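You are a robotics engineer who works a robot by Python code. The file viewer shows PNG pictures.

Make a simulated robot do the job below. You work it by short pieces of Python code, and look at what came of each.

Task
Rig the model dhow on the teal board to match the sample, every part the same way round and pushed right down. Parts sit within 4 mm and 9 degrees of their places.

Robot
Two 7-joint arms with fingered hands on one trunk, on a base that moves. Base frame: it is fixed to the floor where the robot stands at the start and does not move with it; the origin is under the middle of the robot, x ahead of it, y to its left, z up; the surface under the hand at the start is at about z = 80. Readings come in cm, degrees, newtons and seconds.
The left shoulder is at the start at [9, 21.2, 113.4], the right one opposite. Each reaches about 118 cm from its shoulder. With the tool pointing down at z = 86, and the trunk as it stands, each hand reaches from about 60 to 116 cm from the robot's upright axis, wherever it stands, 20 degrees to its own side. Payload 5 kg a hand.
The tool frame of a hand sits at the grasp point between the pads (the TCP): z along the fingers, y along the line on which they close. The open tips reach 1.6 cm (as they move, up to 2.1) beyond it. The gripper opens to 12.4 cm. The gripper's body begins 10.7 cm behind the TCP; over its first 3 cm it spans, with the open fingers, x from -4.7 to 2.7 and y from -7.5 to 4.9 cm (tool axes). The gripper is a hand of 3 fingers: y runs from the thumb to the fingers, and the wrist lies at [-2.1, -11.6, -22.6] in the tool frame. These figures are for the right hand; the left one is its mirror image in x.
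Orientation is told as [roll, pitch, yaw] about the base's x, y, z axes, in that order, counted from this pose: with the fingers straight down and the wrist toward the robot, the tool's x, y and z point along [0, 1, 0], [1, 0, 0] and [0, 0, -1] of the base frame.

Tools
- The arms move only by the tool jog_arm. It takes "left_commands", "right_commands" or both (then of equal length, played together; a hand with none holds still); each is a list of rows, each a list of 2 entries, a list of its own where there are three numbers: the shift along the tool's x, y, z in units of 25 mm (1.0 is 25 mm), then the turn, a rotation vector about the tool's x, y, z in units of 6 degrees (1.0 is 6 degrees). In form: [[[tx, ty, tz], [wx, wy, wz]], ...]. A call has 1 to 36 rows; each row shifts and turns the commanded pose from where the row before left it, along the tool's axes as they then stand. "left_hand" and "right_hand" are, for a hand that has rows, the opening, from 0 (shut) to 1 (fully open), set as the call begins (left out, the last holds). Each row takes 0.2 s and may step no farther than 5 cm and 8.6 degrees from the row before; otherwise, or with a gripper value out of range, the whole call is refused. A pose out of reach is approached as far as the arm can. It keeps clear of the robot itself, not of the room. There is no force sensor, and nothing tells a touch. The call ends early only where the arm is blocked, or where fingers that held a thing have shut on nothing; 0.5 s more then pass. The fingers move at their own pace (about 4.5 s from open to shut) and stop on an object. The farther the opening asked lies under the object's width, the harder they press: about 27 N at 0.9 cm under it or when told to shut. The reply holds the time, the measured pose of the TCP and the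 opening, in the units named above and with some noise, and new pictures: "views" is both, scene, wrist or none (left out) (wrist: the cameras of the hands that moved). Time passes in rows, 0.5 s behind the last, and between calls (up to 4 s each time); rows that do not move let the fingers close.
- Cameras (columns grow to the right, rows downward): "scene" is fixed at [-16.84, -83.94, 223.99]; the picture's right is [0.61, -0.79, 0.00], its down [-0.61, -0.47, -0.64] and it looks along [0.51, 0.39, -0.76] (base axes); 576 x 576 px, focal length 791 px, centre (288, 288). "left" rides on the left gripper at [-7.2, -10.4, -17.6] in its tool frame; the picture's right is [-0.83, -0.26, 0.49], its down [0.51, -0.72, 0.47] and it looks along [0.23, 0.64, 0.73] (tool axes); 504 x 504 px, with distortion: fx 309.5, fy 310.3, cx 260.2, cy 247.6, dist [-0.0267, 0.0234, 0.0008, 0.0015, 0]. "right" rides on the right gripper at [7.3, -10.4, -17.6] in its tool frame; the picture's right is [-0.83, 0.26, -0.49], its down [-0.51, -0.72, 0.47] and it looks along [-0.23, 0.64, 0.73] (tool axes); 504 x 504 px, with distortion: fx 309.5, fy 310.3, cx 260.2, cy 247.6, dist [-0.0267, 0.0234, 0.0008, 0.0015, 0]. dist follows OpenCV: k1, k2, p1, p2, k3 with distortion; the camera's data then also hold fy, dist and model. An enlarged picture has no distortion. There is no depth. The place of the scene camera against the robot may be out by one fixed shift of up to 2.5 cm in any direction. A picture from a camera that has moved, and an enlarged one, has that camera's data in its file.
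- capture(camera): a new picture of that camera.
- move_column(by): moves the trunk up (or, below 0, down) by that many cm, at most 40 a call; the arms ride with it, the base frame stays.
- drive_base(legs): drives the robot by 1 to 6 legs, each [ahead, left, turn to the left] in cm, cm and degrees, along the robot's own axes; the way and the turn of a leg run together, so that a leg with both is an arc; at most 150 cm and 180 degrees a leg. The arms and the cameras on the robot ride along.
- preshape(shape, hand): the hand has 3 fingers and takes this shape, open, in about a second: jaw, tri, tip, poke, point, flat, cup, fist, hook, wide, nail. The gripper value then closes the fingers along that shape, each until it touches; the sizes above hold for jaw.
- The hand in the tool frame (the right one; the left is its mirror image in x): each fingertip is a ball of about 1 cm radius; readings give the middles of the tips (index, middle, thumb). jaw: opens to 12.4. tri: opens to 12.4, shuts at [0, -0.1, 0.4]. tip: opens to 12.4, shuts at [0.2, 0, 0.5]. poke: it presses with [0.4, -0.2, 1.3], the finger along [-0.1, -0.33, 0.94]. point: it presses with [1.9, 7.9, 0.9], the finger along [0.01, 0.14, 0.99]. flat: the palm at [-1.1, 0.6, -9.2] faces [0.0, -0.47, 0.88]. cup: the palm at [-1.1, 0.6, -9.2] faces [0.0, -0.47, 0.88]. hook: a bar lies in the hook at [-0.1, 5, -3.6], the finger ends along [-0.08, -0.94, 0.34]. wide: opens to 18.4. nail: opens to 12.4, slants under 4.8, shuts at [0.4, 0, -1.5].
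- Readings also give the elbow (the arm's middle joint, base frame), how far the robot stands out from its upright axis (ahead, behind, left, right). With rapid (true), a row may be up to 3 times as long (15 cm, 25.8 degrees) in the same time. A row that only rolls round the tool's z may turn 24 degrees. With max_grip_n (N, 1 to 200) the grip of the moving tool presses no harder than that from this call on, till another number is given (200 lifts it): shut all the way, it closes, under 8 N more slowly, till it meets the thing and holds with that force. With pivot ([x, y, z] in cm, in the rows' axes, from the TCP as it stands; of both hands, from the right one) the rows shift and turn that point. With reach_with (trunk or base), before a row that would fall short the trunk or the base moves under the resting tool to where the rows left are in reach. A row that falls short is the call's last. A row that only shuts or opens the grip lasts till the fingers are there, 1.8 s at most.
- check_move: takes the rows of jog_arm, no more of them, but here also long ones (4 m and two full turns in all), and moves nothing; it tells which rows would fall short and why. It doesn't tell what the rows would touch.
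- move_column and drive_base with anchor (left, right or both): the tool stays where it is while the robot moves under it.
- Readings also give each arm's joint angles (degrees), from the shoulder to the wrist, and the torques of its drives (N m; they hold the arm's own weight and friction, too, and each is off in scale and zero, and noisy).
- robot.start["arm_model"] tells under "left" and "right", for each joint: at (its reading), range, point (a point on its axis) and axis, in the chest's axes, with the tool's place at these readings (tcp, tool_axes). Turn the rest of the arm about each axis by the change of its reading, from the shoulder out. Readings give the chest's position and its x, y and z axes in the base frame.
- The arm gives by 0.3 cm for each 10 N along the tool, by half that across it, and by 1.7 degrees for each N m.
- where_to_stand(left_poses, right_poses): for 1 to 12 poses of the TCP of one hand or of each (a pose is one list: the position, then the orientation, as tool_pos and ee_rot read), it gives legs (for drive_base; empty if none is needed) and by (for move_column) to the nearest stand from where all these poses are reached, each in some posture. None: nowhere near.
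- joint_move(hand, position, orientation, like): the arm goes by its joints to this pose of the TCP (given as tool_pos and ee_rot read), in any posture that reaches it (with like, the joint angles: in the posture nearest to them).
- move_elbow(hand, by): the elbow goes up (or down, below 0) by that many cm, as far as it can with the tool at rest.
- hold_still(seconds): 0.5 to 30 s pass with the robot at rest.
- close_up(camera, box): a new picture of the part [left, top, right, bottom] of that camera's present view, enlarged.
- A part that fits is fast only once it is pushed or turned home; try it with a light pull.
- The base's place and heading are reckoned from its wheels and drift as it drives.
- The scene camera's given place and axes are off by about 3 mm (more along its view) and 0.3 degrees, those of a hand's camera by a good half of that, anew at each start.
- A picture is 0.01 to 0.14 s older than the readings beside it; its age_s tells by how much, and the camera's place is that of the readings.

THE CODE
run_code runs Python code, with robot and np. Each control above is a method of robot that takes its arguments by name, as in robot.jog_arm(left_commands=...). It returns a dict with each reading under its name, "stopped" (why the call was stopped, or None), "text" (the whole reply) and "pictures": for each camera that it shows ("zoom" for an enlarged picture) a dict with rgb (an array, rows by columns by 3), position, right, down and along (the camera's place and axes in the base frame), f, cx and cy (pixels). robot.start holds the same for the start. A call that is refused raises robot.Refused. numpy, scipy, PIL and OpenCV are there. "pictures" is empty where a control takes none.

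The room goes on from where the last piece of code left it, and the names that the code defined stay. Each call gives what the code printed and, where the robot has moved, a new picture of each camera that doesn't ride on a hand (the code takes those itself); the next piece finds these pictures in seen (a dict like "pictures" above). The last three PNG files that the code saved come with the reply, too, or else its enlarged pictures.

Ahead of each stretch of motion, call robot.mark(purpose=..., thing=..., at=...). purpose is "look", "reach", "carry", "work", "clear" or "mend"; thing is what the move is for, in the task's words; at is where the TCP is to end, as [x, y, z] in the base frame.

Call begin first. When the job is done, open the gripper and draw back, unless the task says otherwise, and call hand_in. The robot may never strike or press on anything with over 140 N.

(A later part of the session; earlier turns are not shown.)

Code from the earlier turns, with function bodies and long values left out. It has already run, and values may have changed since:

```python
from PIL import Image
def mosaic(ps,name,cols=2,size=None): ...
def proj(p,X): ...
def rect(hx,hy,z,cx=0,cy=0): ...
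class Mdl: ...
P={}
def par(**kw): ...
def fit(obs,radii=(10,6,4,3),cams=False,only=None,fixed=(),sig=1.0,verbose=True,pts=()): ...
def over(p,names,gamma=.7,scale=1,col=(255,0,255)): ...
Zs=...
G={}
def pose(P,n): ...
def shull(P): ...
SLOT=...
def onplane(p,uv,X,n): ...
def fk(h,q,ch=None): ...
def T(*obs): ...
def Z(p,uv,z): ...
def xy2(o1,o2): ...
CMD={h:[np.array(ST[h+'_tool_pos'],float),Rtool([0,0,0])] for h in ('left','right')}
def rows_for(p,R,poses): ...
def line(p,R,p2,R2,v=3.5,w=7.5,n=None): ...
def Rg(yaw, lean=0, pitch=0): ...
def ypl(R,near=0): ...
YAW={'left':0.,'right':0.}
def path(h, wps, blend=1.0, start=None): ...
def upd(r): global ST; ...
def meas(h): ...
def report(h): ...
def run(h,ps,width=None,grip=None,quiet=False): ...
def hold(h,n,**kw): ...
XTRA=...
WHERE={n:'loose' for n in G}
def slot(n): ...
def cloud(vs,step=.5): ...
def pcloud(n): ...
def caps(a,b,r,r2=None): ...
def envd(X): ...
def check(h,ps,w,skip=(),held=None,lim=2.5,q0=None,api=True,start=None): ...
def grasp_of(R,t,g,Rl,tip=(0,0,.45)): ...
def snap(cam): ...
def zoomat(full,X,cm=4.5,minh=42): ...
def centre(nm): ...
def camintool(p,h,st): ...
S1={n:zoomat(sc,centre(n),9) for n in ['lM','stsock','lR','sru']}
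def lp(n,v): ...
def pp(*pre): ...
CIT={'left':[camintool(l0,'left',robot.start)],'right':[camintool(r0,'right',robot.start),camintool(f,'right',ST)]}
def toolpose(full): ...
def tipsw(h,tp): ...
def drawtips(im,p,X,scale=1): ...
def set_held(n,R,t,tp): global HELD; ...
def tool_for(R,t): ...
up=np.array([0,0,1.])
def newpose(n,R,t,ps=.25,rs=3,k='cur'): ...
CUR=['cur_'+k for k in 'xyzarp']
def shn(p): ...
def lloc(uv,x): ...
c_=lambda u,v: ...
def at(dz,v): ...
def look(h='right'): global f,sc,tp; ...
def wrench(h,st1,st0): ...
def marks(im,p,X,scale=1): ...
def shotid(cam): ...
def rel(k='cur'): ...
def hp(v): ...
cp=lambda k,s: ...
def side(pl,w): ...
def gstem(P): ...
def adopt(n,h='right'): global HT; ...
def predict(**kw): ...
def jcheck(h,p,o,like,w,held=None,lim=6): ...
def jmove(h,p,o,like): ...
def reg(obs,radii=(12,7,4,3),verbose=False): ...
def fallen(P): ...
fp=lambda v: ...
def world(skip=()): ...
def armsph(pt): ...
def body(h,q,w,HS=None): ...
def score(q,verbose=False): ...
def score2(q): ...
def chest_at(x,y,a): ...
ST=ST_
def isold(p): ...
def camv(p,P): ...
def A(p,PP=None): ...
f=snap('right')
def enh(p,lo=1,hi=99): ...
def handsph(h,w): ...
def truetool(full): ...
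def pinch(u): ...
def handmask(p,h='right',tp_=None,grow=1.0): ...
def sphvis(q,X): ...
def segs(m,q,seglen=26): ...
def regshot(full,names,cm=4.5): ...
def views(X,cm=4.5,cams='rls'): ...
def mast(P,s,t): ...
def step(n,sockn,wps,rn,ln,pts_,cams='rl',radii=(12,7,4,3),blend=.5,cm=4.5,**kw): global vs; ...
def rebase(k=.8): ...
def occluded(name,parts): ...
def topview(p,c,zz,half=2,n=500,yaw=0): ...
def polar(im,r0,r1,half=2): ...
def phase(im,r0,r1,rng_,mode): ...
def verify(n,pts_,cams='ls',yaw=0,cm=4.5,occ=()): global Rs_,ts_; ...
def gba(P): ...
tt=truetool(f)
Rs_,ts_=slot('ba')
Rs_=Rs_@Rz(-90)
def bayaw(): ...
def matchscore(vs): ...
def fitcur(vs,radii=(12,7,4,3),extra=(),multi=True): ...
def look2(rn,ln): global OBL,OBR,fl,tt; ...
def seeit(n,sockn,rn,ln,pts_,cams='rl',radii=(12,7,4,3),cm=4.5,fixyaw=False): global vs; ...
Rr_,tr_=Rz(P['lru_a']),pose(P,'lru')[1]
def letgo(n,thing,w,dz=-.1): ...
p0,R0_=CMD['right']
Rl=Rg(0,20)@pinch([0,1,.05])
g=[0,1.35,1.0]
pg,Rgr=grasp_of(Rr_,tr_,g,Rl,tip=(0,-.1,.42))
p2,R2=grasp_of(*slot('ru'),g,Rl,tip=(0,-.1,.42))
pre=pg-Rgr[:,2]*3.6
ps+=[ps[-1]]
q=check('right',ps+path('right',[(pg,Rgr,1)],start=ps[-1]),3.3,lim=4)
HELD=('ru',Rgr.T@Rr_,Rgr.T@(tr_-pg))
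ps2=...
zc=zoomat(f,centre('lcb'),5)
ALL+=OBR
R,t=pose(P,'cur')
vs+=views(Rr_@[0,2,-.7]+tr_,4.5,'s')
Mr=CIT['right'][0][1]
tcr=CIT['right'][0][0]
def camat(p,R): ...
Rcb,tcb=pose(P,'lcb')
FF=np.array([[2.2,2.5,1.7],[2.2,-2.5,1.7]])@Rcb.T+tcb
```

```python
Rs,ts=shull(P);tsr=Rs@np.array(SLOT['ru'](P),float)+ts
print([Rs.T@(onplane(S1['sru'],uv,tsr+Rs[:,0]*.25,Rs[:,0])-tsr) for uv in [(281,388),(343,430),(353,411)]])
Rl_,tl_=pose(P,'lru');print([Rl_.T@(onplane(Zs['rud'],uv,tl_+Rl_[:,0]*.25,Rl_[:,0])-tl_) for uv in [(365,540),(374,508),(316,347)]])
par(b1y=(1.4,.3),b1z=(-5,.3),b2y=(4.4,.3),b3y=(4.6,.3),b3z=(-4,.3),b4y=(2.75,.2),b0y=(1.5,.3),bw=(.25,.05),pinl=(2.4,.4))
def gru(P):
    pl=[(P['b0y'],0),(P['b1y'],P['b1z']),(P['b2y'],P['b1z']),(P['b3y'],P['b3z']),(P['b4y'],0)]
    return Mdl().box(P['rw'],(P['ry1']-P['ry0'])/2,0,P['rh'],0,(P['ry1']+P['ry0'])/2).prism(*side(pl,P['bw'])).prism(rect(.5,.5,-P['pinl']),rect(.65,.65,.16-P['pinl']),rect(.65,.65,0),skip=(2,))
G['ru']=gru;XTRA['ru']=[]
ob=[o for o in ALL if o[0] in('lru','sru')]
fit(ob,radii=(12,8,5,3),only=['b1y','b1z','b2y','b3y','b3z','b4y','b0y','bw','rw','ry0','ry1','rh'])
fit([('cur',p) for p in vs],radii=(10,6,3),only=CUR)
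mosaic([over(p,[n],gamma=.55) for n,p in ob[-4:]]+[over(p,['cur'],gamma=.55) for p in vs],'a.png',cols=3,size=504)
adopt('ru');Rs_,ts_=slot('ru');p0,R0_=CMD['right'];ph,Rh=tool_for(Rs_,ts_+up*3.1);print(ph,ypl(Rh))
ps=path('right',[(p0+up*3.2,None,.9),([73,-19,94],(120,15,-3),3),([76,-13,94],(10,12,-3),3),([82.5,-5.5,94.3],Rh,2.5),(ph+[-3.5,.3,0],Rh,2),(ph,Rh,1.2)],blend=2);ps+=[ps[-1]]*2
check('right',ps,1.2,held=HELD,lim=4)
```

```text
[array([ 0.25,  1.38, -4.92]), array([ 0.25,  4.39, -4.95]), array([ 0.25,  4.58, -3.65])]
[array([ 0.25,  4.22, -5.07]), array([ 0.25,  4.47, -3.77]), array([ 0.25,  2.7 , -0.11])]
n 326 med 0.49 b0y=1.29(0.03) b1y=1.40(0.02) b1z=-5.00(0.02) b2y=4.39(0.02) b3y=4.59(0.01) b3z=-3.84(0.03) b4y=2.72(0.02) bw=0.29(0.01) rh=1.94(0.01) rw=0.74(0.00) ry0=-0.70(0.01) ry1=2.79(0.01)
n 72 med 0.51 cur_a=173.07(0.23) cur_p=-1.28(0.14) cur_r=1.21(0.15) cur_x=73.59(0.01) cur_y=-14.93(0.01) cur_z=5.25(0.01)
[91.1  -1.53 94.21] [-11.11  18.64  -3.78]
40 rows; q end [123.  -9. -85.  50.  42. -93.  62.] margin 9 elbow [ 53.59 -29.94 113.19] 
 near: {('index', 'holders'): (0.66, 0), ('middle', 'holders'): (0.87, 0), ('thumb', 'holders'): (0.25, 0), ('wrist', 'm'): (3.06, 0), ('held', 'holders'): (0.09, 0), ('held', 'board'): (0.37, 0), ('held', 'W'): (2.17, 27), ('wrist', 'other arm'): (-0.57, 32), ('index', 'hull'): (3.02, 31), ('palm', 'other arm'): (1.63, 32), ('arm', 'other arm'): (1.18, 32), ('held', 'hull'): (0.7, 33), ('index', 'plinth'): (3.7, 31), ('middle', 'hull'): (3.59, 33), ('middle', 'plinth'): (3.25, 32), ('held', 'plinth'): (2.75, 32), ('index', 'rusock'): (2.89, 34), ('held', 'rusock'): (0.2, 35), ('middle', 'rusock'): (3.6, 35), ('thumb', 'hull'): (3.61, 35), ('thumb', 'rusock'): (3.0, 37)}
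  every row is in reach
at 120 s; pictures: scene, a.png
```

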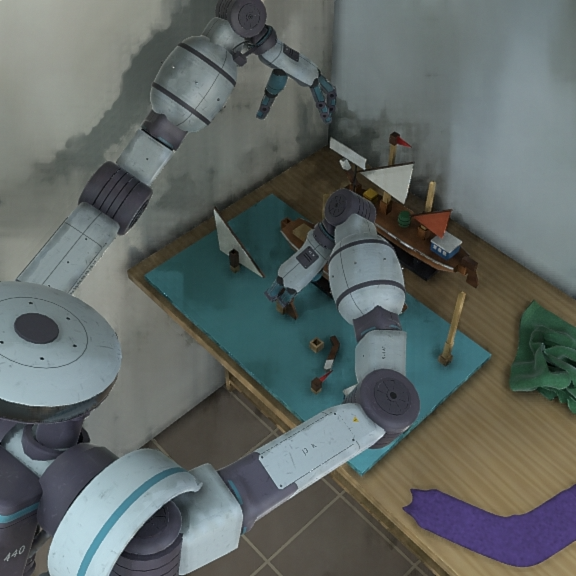

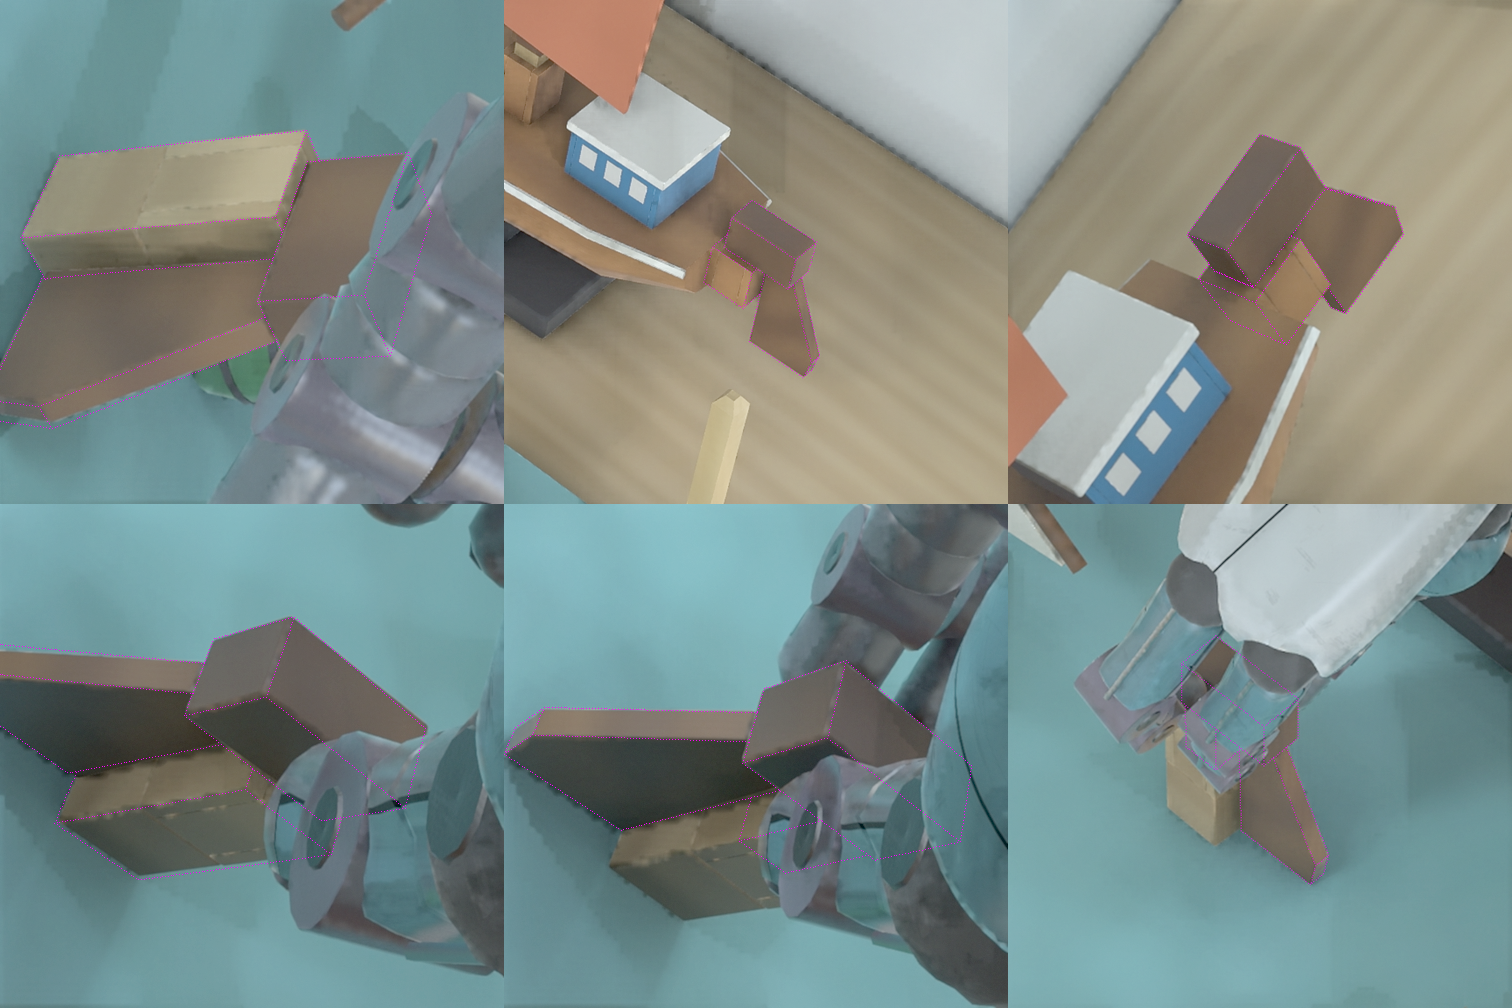

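```python
import inspect
print(CMD['right'][0],ypl(CMD['right'][1],YAW['right']),ST['right_width'],np.round(ST['right_joint angles']))
print(ph,ypl(Rh,-10),HELD[0] if isinstance(HELD[0],str) else type(HELD[0]))
print({k:round(P[k],2) for k in ['b0y','b1y','b1z','b2y','b3y','b3z','b4y','rw','ry0','ry1','rh','bw','pinl']})
p0=CMD['right'][0].copy()
yh=ypl(Rh,-10)
aft=Rs_[:,1]
ph2=ph+aft*.3
ps=path('right',[(p0+up*3.2,None,.9),([73,-19,94],(120,15,-3),3),([76,-13,94],(10,8,-3),3),([82.5,-5.5,94.3],(yh[0],9,yh[2]),2.5),(ph2+[-3.5,.3,0],(yh[0],13,yh[2]),2),(ph2,Rh,1.2)])
q=check('right',ps,ST['right_width'],skip=('ru',),held=HELD)
for dz in (3.1,2,1,0,-.55):
    p_,R_,_=at(dz,1);check('right',[(p_,R_)],ST['right_width'],skip=('ru',),q0=q,api=False,lim=4)
```

```text
[ 73.34 -16.38  88.15] [171.44  20.02  -2.69] 1.07 [ 110.   19.  -70.   69.  116. -105. -122.]
[91.1  -1.53 94.21] [-11.11  18.64  -3.78] ru
{'b0y': np.float64(1.29), 'b1y': np.float64(1.4), 'b1z': np.float64(-5.0), 'b2y': np.float64(4.39), 'b3y': np.float64(4.59), 'b3z': np.float64(-3.84), 'b4y': np.float64(2.72), 'rw': np.float64(0.74), 'ry0': np.float64(-0.7), 'ry1': np.float64(2.79), 'rh': np.float64(1.94), 'bw': np.float64(0.29), 'pinl': 2.4}
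37 rows; q end [124.  -9. -87.  50.  43. -93.  62.] margin 9 elbow [ 53.51 -29.59 113.58] 
 near: {('index', 'holders'): (0.76, 0), ('middle', 'holders'): (1.05, 0), ('thumb', 'holders'): (0.43, 0), ('held', 'holders'): (0.09, 2), ('held', 'board'): (0.58, 0), ('held', 'W'): (2.18, 27), ('wrist', 'other arm'): (-0.12, 32), ('held', 'hull'): (0.74, 32), ('palm', 'other arm'): (2.08, 32), ('arm', 'other arm'): (1.63, 32), ('held', 'rusock'): (0.58, 36)}
  every row is in reach
1 rows; q end [124.  -9. -87.  50.  43. -93.  62.] margin 14 elbow [ 53.59 -29.96 113.56] 
 near: {('index', 'rusock'): (2.97, 0), ('index', 'hull'): (3.93, 0), ('middle', 'rusock'): (3.61, 0), ('middle', 'hull'): (3.66, 0), ('thumb', 'rusock'): (3.0, 0), ('thumb', 'hull'): (3.67, 0), ('palm', 'other arm'): (3.75, 0), ('wrist', 'other arm'): (1.55, 0), ('arm', 'other arm'): (3.29, 0)}
1 rows; q end [123.  -9. -87.  50.  43. -93.  63.] margin 14 elbow [ 53.6  -29.99 112.97] 
 near: {('index', 'rusock'): (1.93, 0), ('index', 'hull'): (3.15, 0), ('middle', 'rusock'): (2.52, 0), ('middle', 'plinth'): (3.45, 0), ('middle', 'hull'): (2.58, 0), ('thumb', 'rusock'): (1.91, 0), ('thumb', 'hull'): (2.78, 0), ('wrist', 'other arm'): (2.52, 0)}
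1 rows; q end [122.  -9. -87.  50.  43. -92.  63.] margin 14 elbow [ 53.59 -30.   112.44] 
 near: {('index', 'rusock'): (1.04, 0), ('index', 'hull'): (2.58, 0), ('middle', 'rusock'): (1.53, 0), ('middle', 'plinth'): (2.98, 0), ('middle', 'hull'): (1.62, 0), ('thumb', 'rusock'): (0.93, 0), ('thumb', 'hull'): (2.09, 0), ('wrist', 'other arm'): (3.31, 0)}
1 rows; q end [122.  -9. -88.  50.  42. -92.  63.] margin 14 elbow [ 53.58 -30.   111.91] 
 near: {('index', 'rusock'): (0.32, 0), ('index', 'hull'): (2.23, 0), ('middle', 'rusock'): (0.56, 0), ('middle', 'plinth'): (2.72, 0), ('middle', 'hull'): (0.71, 0), ('thumb', 'rusock'): (-0.01, 0), ('thumb', 'hull'): (1.62, 0)}
1 rows; q end [121.  -9. -88.  50.  42. -92.  64.] margin 14 elbow [ 53.57 -29.99 111.62] 
 near: {('index', 'rusock'): (0.12, 0), ('index', 'hull'): (2.15, 0), ('middle', 'rusock'): (0.05, 0), ('middle', 'plinth'): (2.68, 0), ('middle', 'hull'): (0.27, 0), ('thumb', 'rusock'): (-0.44, 0), ('thumb', 'hull'): (1.49, 0)}
at 120 s; pictures: scene
```

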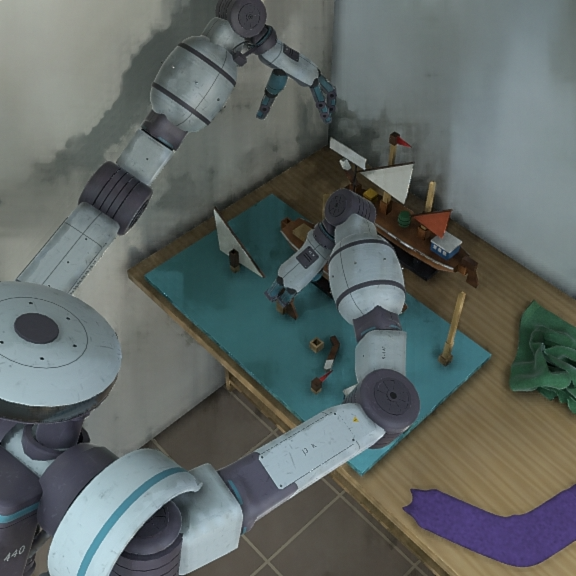

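```python
ps=path('right',[(p0+up*3.2,None,.9),([73,-19,94],(125,15,-3),3),([76,-13,94],(60,12,-3),3),([82.5,-5.2,94.3],(20,12,yh[2]),2.5),(ph2+[-3.5,.3,0],(4,15,yh[2]),2),(ph2,Rh,1.2)])
q=check('right',ps,ST['right_width'],skip=('ru',),held=HELD)
```

```text
32 rows; q end [124.  -9. -86.  50.  43. -93.  62.] margin 9 elbow [ 53.5  -29.56 113.53] 
 near: {('index', 'holders'): (0.75, 0), ('middle', 'holders'): (1.04, 0), ('thumb', 'holders'): (0.43, 0), ('held', 'holders'): (0.1, 2), ('held', 'board'): (0.57, 0), ('held', 'W'): (1.36, 22), ('held', 'hull'): (0.84, 27), ('wrist', 'other arm'): (0.68, 28), ('held', 'rusock'): (0.57, 30), ('arm', 'other arm'): (2.43, 28)}
  every row is in reach
at 120 s; pictures: scene
```

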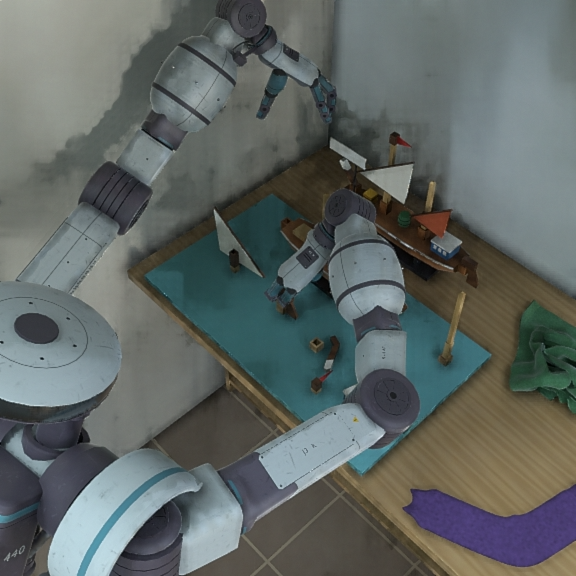

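```python
xo,Ro,po,_=fk('left',ST['left_joint angles'])
def armsph(pt): d=(pt[3]-pt[5])/np.linalg.norm(pt[3]-pt[5]);return np.array(caps(pt[5],pt[5]+d*12,4.5)+caps(pt[5]+d*17,pt[5]+d*26,7.6)+caps(pt[5]+d*32,pt[3],5,6.8)+caps(pt[3],pt[1],6))
OTH={k:np.c_[v[:,:3]@Ro.T+xo,v[:,3]] for k,v in handsph('left',ST['left_width']).items()};OTH['arm']=armsph(po)
for i in range(22,32):
    p,R=ps[i];s=handsph('right',1.07)['wrist'];s=np.c_[s[:,:3]@R.T+p,s[:,3]]
    o={k:(np.linalg.norm(s[:,None,:3]-v[None,:,:3],axis=2)-s[:,3:4]-v[:,3]) for k,v in OTH.items()}
    k=min(o,key=lambda k:o[k].min());ij=np.unravel_index(o[k].argmin(),o[k].shape)
    print(i,p,np.round(ypl(R,0)),k,round(o[k].min(),2),s[ij[0]],OTH[k][ij[1]])
print(handsph('right',1.07)['wrist'])
```

```text
22 [80.44 -7.67 94.2 ] [33. 12. -4.] arm 11.47 [ 68.1  -12.45 115.99   6.2 ] [ 69.2   10.52 126.46   7.6 ]
23 [81.64 -6.23 94.26] [25. 12. -4.] arm 8.71 [ 68.74  -9.41 116.01   6.2 ] [ 69.2   10.52 126.46   7.6 ]
24 [82.93 -4.86 94.29] [19. 12. -4.] arm 6.14 [ 69.68  -6.45 116.01   6.2 ] [ 69.2   10.52 126.46   7.6 ]
25 [84.42 -3.61 94.27] [14. 13. -4.] arm 4.05 [ 71.    -3.78 115.94   6.2 ] [ 69.2   10.52 126.46   7.6 ]
26 [85.92 -2.37 94.24] [ 9. 14. -4.] arm 2.28 [ 72.48  -1.12 115.87   6.2 ] [ 69.2   10.52 126.46   7.6 ]
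27 [87.38 -1.22 94.22] [ 5. 15. -4.] arm 1.02 [ 74.07   1.47 115.79   6.2 ] [ 69.2   10.52 126.46   7.6 ]
28 [88.53 -1.01 94.21] [ 0. 16. -4.] arm 0.68 [ 75.48   3.13 115.71   6.2 ] [ 69.2   10.52 126.46   7.6 ]
29 [89.58 -1.1  94.21] [-4. 17. -4.] arm 0.82 [ 76.93   4.48 115.63   6.2 ] [ 69.2   10.52 126.46   7.6 ]
30 [90.63 -1.19 94.21] [-9. 18. -4.] arm 1.29 [ 78.53   5.79 115.54   6.2 ] [ 73.01  10.25 128.85   7.6 ]
31 [91.14 -1.24 94.21] [-11.  19.  -4.] arm 1.49 [ 79.37   6.41 115.49   6.2 ] [ 73.01  10.25 128.85   7.6 ]
[[ -2.1 -11.6 -22.6   6.2]]
at 120 s; pictures: none, as the robot has not moved
```

```python
ps=path('right',[(p0+up*3.2,None,.9),([73,-19,94],(125,15,-3),3),([76.5,-13,94],(55,12,-3),3),([82.8,-5.4,94.3],(20,11,yh[2]),2.5),(ph2+[-3.5,.3,0],(9,13,yh[2]),2),(ph2,Rh,1.4)])
q=check('right',ps,ST['right_width'],skip=('ru',),held=HELD)
robot.mark(purpose='carry',thing='rudder',at=at(0,1)[0].tolist())
run('right',ps+[ps[-1]])
look();fl=snap('left')
mosaic([f,fl],'b.png',cols=2,size=756)
```

```text
32 rows; q end [124.  -9. -86.  50.  43. -93.  62.] margin 9 elbow [ 53.5  -29.56 113.55] 
 near: {('index', 'holders'): (0.76, 0), ('middle', 'holders'): (1.06, 0), ('thumb', 'holders'): (0.44, 0), ('held', 'holders'): (0.08, 2), ('held', 'board'): (0.59, 0), ('held', 'W'): (1.78, 22), ('held', 'hull'): (0.6, 26), ('held', 'rusock'): (0.58, 31), ('wrist', 'other arm'): (1.03, 29)}
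  every row is in reach
t=126.7 stop=None pos [91.23 -1.14 94.12] err [ 0.09  0.1  -0.09] rot err [-0.07 -0.01 -0.1 ] w 1.11 
   q [123.0, -9.9, -85.1, 48.8, 41.7, -93.2, 61.3] elbow [52.98, -29.26, 113.01] chest [5.13, -19.7, 114.57] 
   tips [[0.86, 1.27, 0.56], [-1.55, 1.5, 0.37], [0.08, -1.7, 0.26]] tq [33.29, -1.52, 6.52, 2.02, -1.34, 0.69, -0.01]
tool - cmd [-0.1   0.12  0.03] [-0.04 -0.01 -0.11]
at 127 s; pictures: scene, b.png
```

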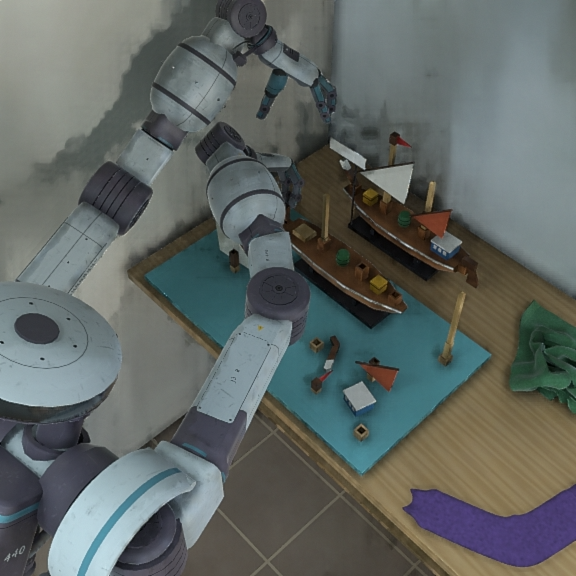

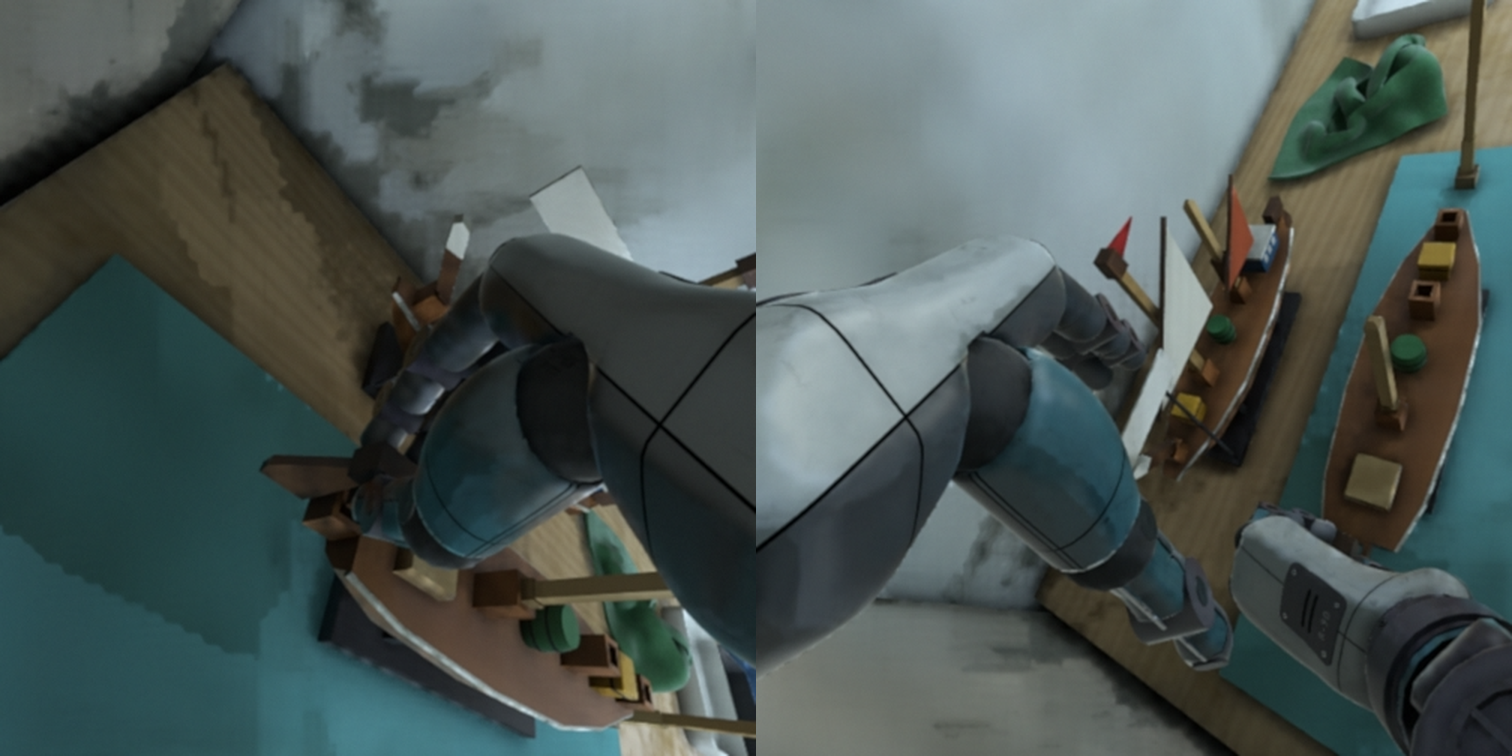

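```python
seeit('ru','rusock',['rusock','mizo','main'],['plinth','scb','mizo','main'],[(0,1.5,-1.5)],cams='rs')
mosaic([Image.fromarray((255*(p['rgb']/255.)**.5).astype(np.uint8)) for p in vs],'b.png',cols=2,size=756)
```

```text
tool - cmd [-0.1   0.12  0.03] [-0.04 -0.01 -0.11]
shot [ 0.02 -0.1   0.05 -0.08 -0.04  0.05]
true - cmd [0.04 0.12 0.06] [-0.1  -0.05 -0.04]
shot [-0.08 -0.03 -0.02  0.05 -0.02 -0.08]
expected in slot frame [-0.02  0.38  3.1 ] rot [-0.05 -0.07  0.15]
scores [37, 19, 18, 18, 15, 37, 37, 28, 28] in slot frame [0.08 0.31 2.89] rot [ 0.06 -0.65 -0.67]
joint in slot frame [0.08 0.31 2.89] rot [ 0.01 -0.67 -0.69]
at 127 s; pictures: a.png, b.png
```

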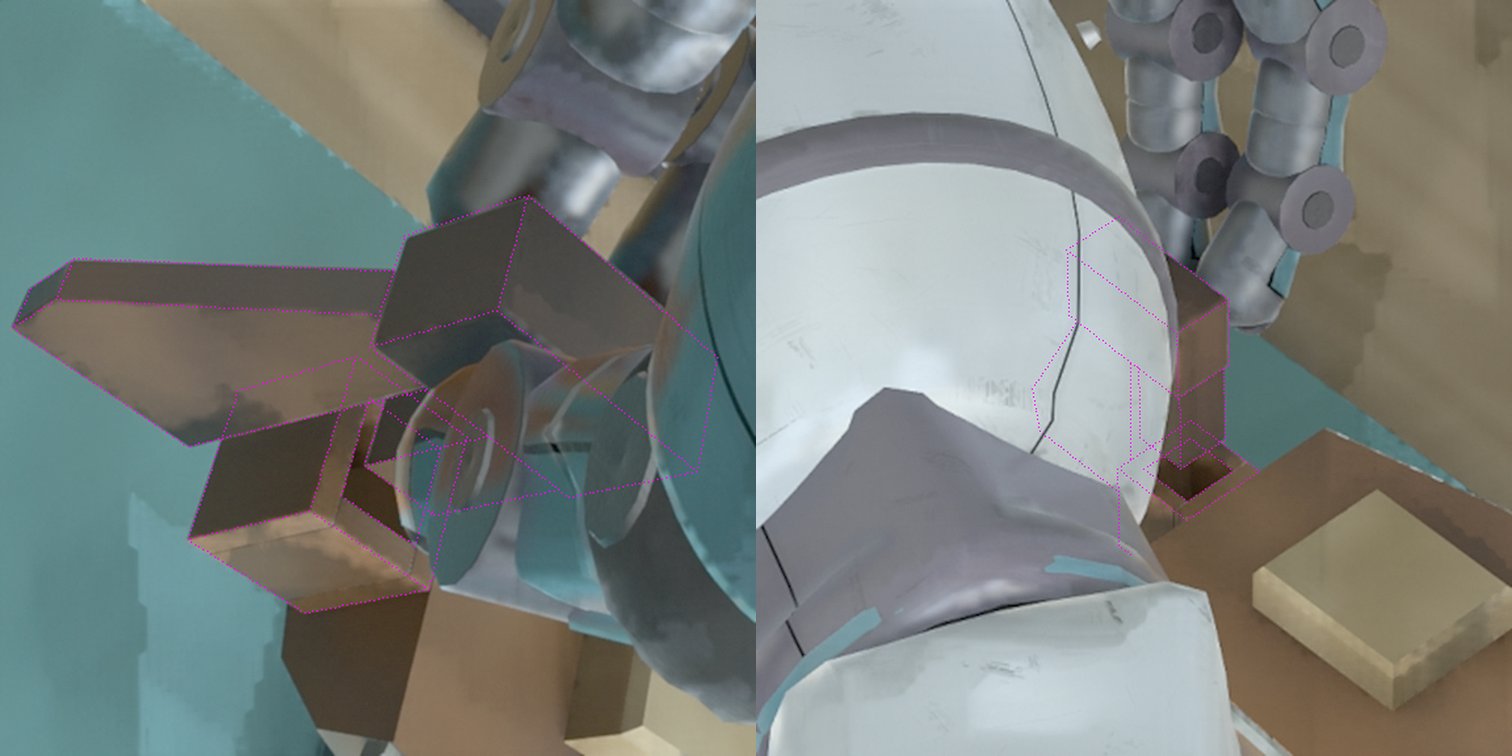

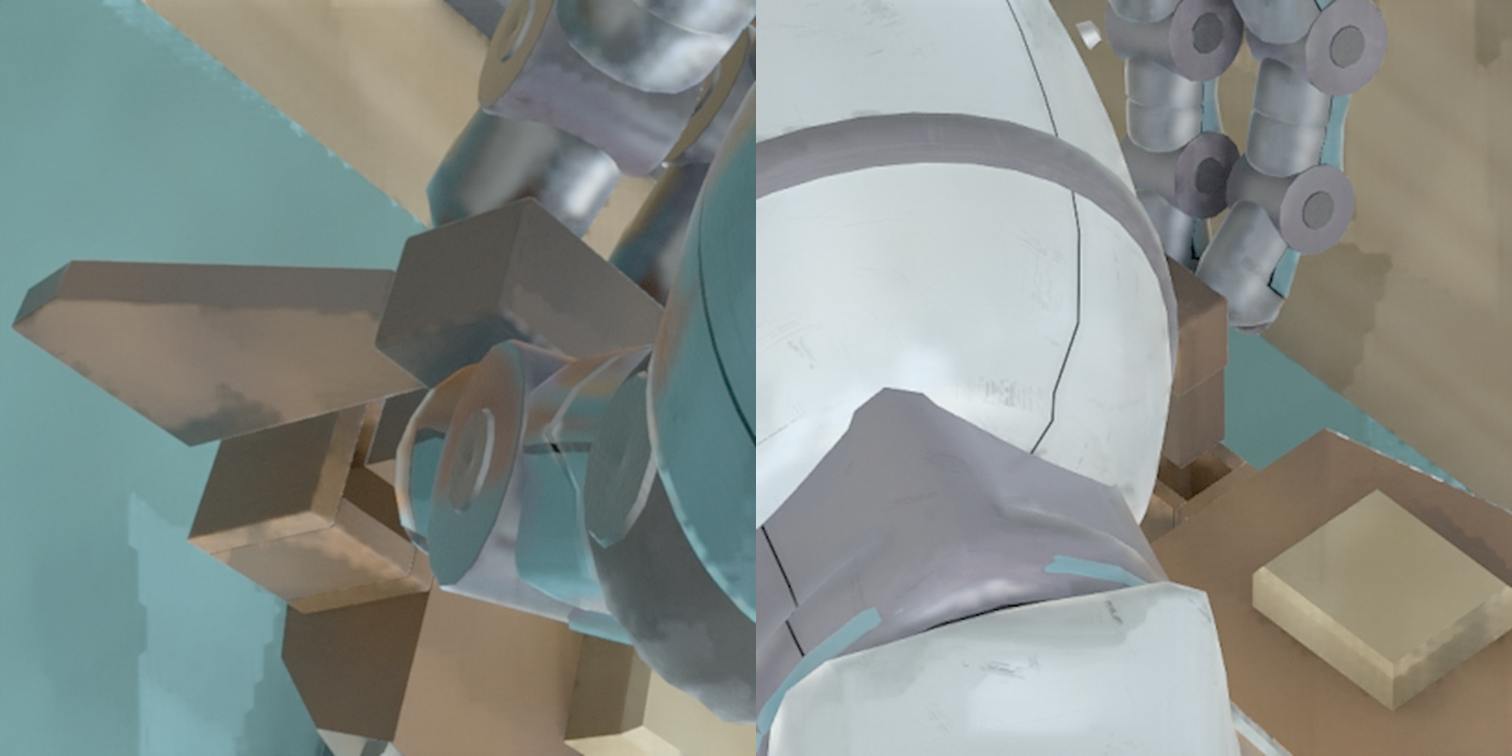

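```python
RN=['rusock','mizo','main'];LN=[]
step('ru','rusock',[(2.75,.5),(2.5,.4)],RN,LN,[(0,1,-1.5)],cams='rs',cm=3.5)
```

```text
t=127.3 stop=None pos [91.25 -1.53 93.84] err [0.24 0.   0.02] rot err [-0.04  0.01 -0.28] w 1.11 
   q [122.7, -9.3, -84.9, 49.5, 41.9, -93.1, 60.8] elbow [53.59, -29.4, 112.84] chest [5.14, -19.68, 114.57] 
   tips [[0.86, 1.27, 0.56], [-1.55, 1.5, 0.37], [0.08, -1.7, 0.26]] tq [33.99, -1.49, 6.86, 2.02, -1.33, 0.48, 0.09]
tool - cmd [ 0.18  0.04 -0.07] [-0.12  0.04 -0.28]
shot [ 0.11  0.06  0.05 -0.01  0.04 -0.05]
true - cmd [ 0.17 -0.07 -0.05] [-0.06  0.03 -0.28]
expected in slot frame [ 0.14 -0.16  2.39] rot [ 0.05  0.08 -0.23]
scores [34, 13, 16, 14, 13, 24, 33, 28, 27] in slot frame [ 0.05 -0.05  2.55] rot [-0.49 -0.08 -0.14]
joint in slot frame [ 0.05 -0.05  2.55] rot [-0.45 -0.07 -0.18]
at 127 s; pictures: scene, a.png
```

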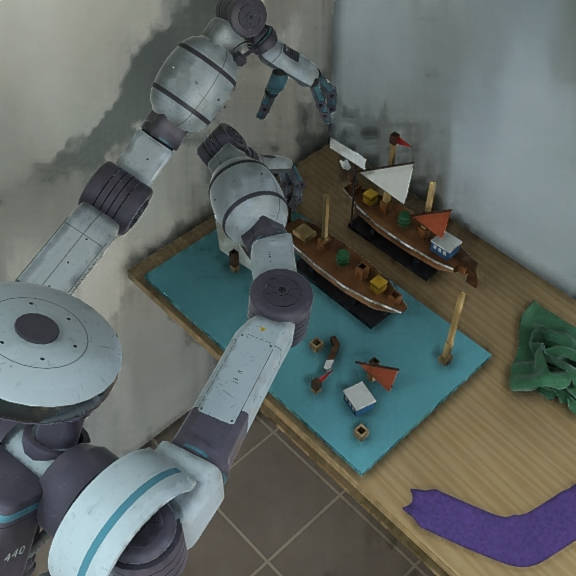

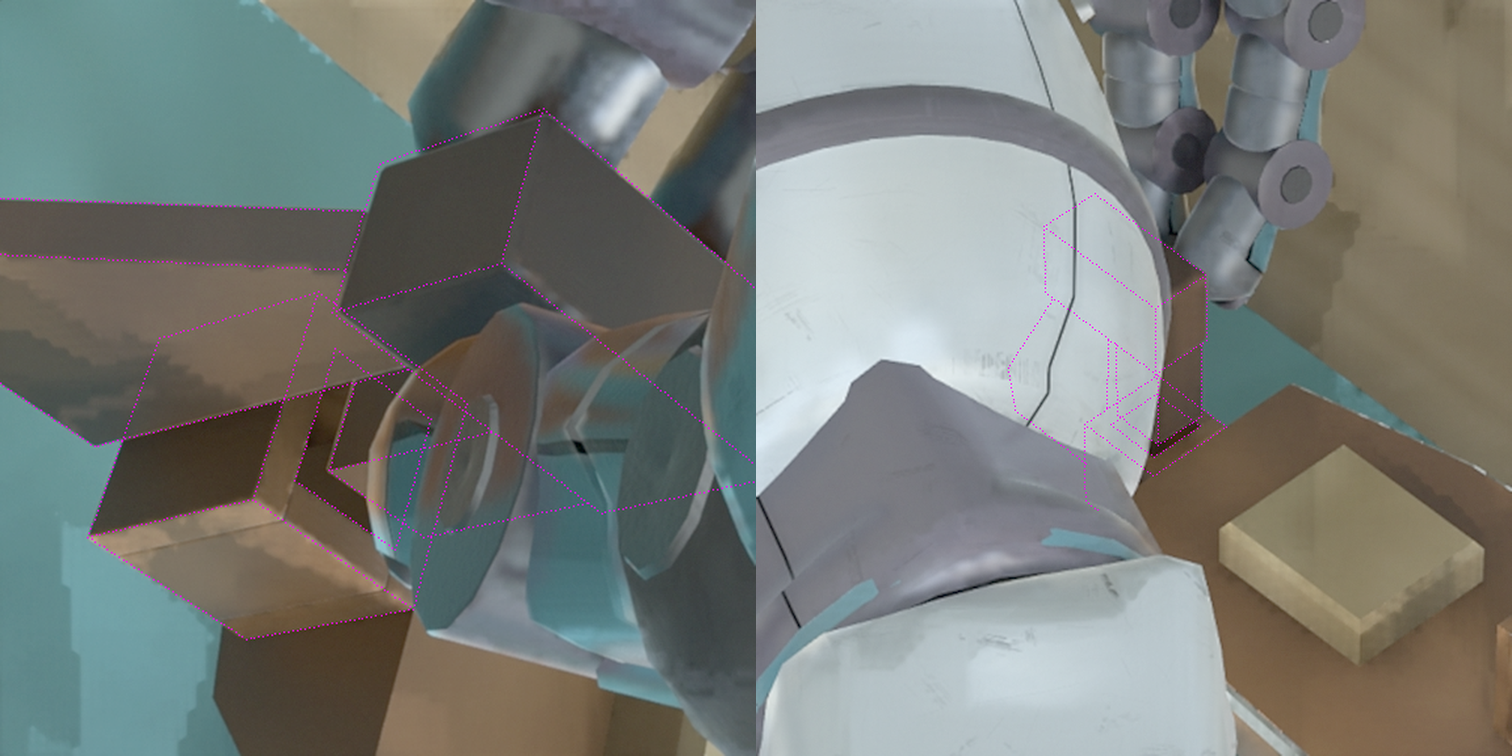

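```python
R_,t_=pose(P,'cur');t_=t_+Rs_@np.array([.03,-.03,-.05]);newpose('ru',R_,t_)
step('ru','rusock',[(2.4,.3),(1.7,.4)],RN,LN,[(0,1,-1.0)],cams='rs',cm=4)
```

```text
t=128.2 stop=None pos [90.98 -1.41 93.01] err [ 0.04  0.04 -0.02] rot err [ 0.02  0.02 -0.04] w 1.11 
   q [122.0, -8.7, -84.7, 50.5, 41.6, -92.5, 61.3] elbow [53.58, -29.89, 112.33] chest [5.14, -19.67, 114.57] 
   tips [[0.86, 1.27, 0.56], [-1.55, 1.5, 0.37], [0.08, -1.7, 0.26]] tq [34.1, -1.61, 6.98, 3.12, -1.27, 0.69, 0.05]
tool - cmd [ 0.13  0.16 -0.05] [ 0.1  -0.07  0.02]
shot [ 0.15  0.08  0.12 -0.01  0.   -0.03]
true - cmd [ 0.15 -0.03 -0.03] [ 0.12 -0.09  0.02]
expected in slot frame [-0.01  0.03  1.7 ] rot [ 0.17 -0.1   0.29]
scores [24, 13, 15, 12, 12, 21, 25, 24, 25] in slot frame [-0.05  0.06  1.8 ] rot [-0.73 -0.29  0.22]
joint in slot frame [-0.05  0.05  1.78] rot [-0.66 -0.28  0.09]
at 128 s; pictures: scene, a.png
```

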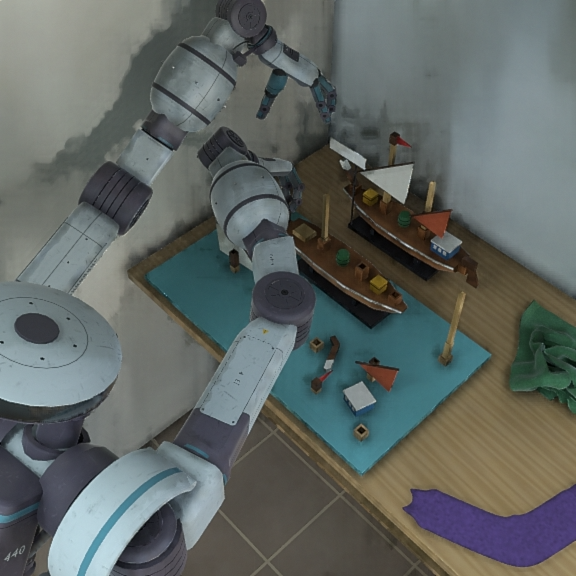

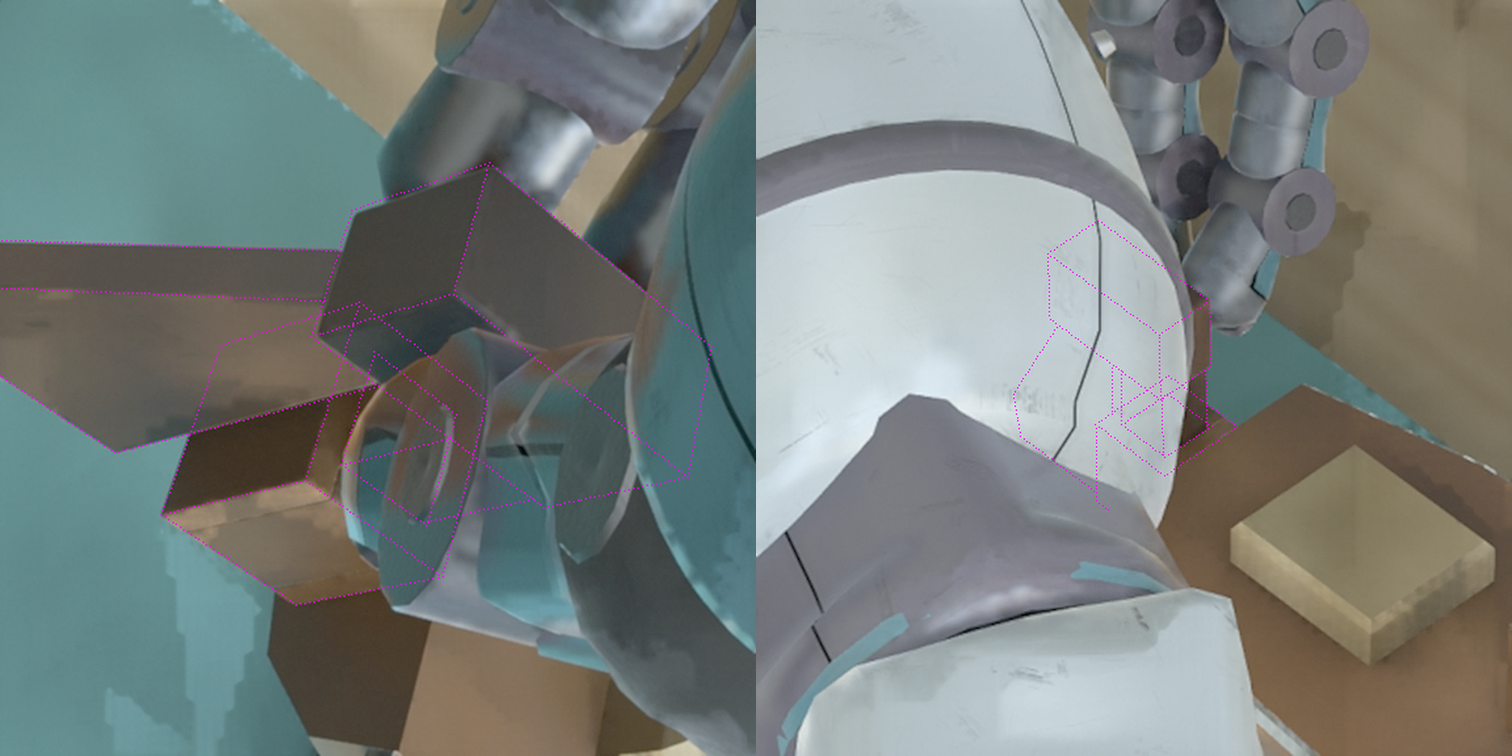

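```python
robot.mark(purpose='work',thing='rudder',at=at(0,1)[0].tolist())
newpose('ru',Rs_,ts_+up*1.75)
step('ru','rusock',[(.3,.6),(-.45,.35)],RN,LN,[(0,1.5,-1.5)],cams='rs',cm=4.5)
```

```text
t=129.7 stop=None pos [90.98 -1.43 91.17] err [0.04 0.02 0.34] rot err [ 0.28 -0.23  0.08] w 1.12 
   q [121.2, -8.7, -86.1, 50.6, 41.8, -91.4, 62.3] elbow [53.52, -30.14, 111.59] chest [5.32, -19.65, 114.62] 
   tips [[0.86, 1.27, 0.56], [-1.55, 1.5, 0.37], [-0.04, -1.74, 0.29]] tq [30.62, -2.27, 6.25, 1.97, -0.66, 0.48, 0.04]
tool - cmd [0.11 0.23 0.38] [ 0.17 -0.13  0.02]
shot [ 0.15  0.09  0.14 -0.02  0.01 -0.  ]
true - cmd [0.14 0.   0.38] [ 0.19 -0.14  0.04]
expected in slot frame [-0.01  0.04 -0.04] rot [ 0.06 -0.03  0.01]
scores [32, 15, 16, 15, 15, 24, 32, 30, 26] in slot frame [-0.01  0.07  0.03] rot [-0.58 -0.24  1.32]
joint in slot frame [-0.01  0.07  0.02] rot [-0.6  -0.2   1.31]
at 130 s; pictures: scene, a.png
```

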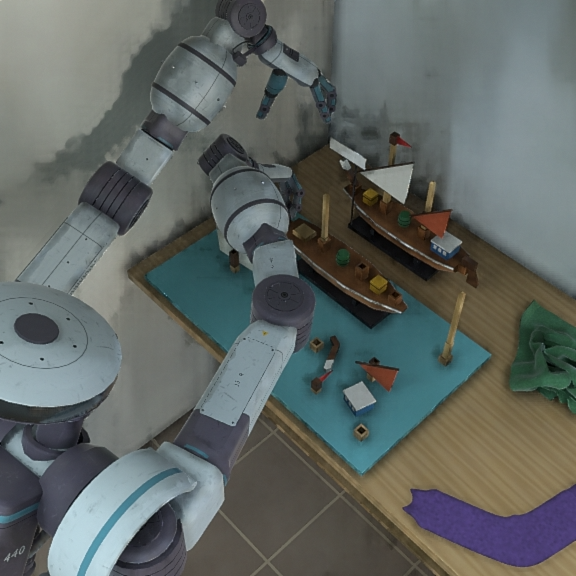

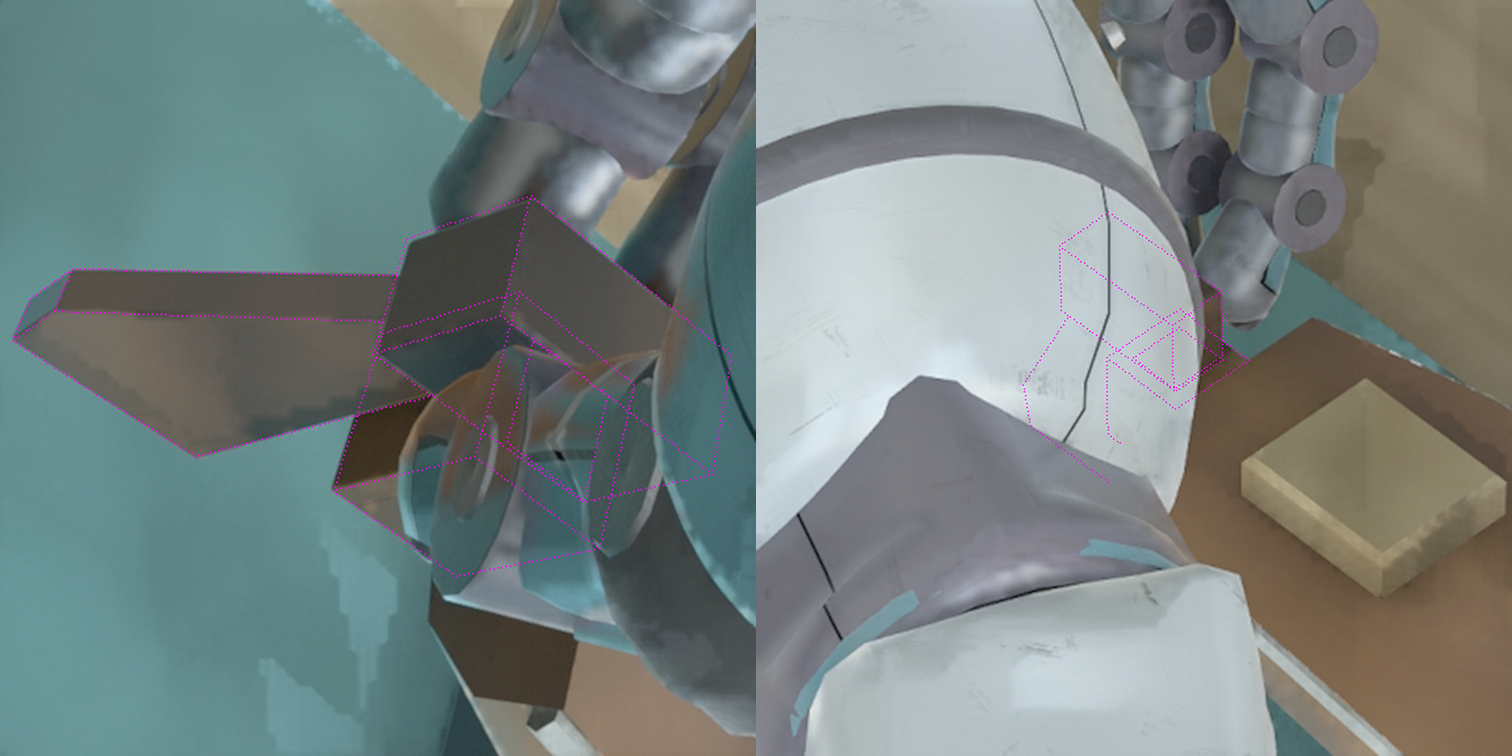

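```python
print({k:round(float(P[k]),2) for k in P if k.startswith(('cb','rf','lcb','pl','scb'))})
print(SLOT['cb'](P),pose(P,'lcb'))
sc=snap('scene');fl=snap('left')
ims=[zoomat(sc,centre('lcb'),4,minh=20),zoomat(sc,centre('scb'),4,minh=20),zoomat(fl,centre('scb'),4,minh=30),zoomat(fl,centre('plinth'),4,minh=30)]
mosaic([Image.fromarray((255*(p['rgb']/255.)**.6).astype(np.uint8)) for p in ims],'b.png',cols=2,size=600)
```

```text
{'plx': 1.84, 'ply': 2.15, 'plh': 0.97, 'rfx': 2.39, 'rfy': 2.69, 'cbh': 3.29, 'rft': 0.48, 'cbx': 2.2, 'cby': 2.49, 'lcb_x': 63.03, 'lcb_y': -43.05, 'lcb_z': 0.01, 'lcb_a': -24.44, 'lcb_r': -0.08, 'lcb_p': -0.42}
[0, np.float64(18.50240949599687), 0] (array([[ 0.91,  0.41, -0.01],
       [-0.41,  0.91,  0.  ],
       [ 0.01,  0.  ,  1.  ]]), array([ 63.03, -43.05,  81.59]))
at 130 s; pictures: b.png
```

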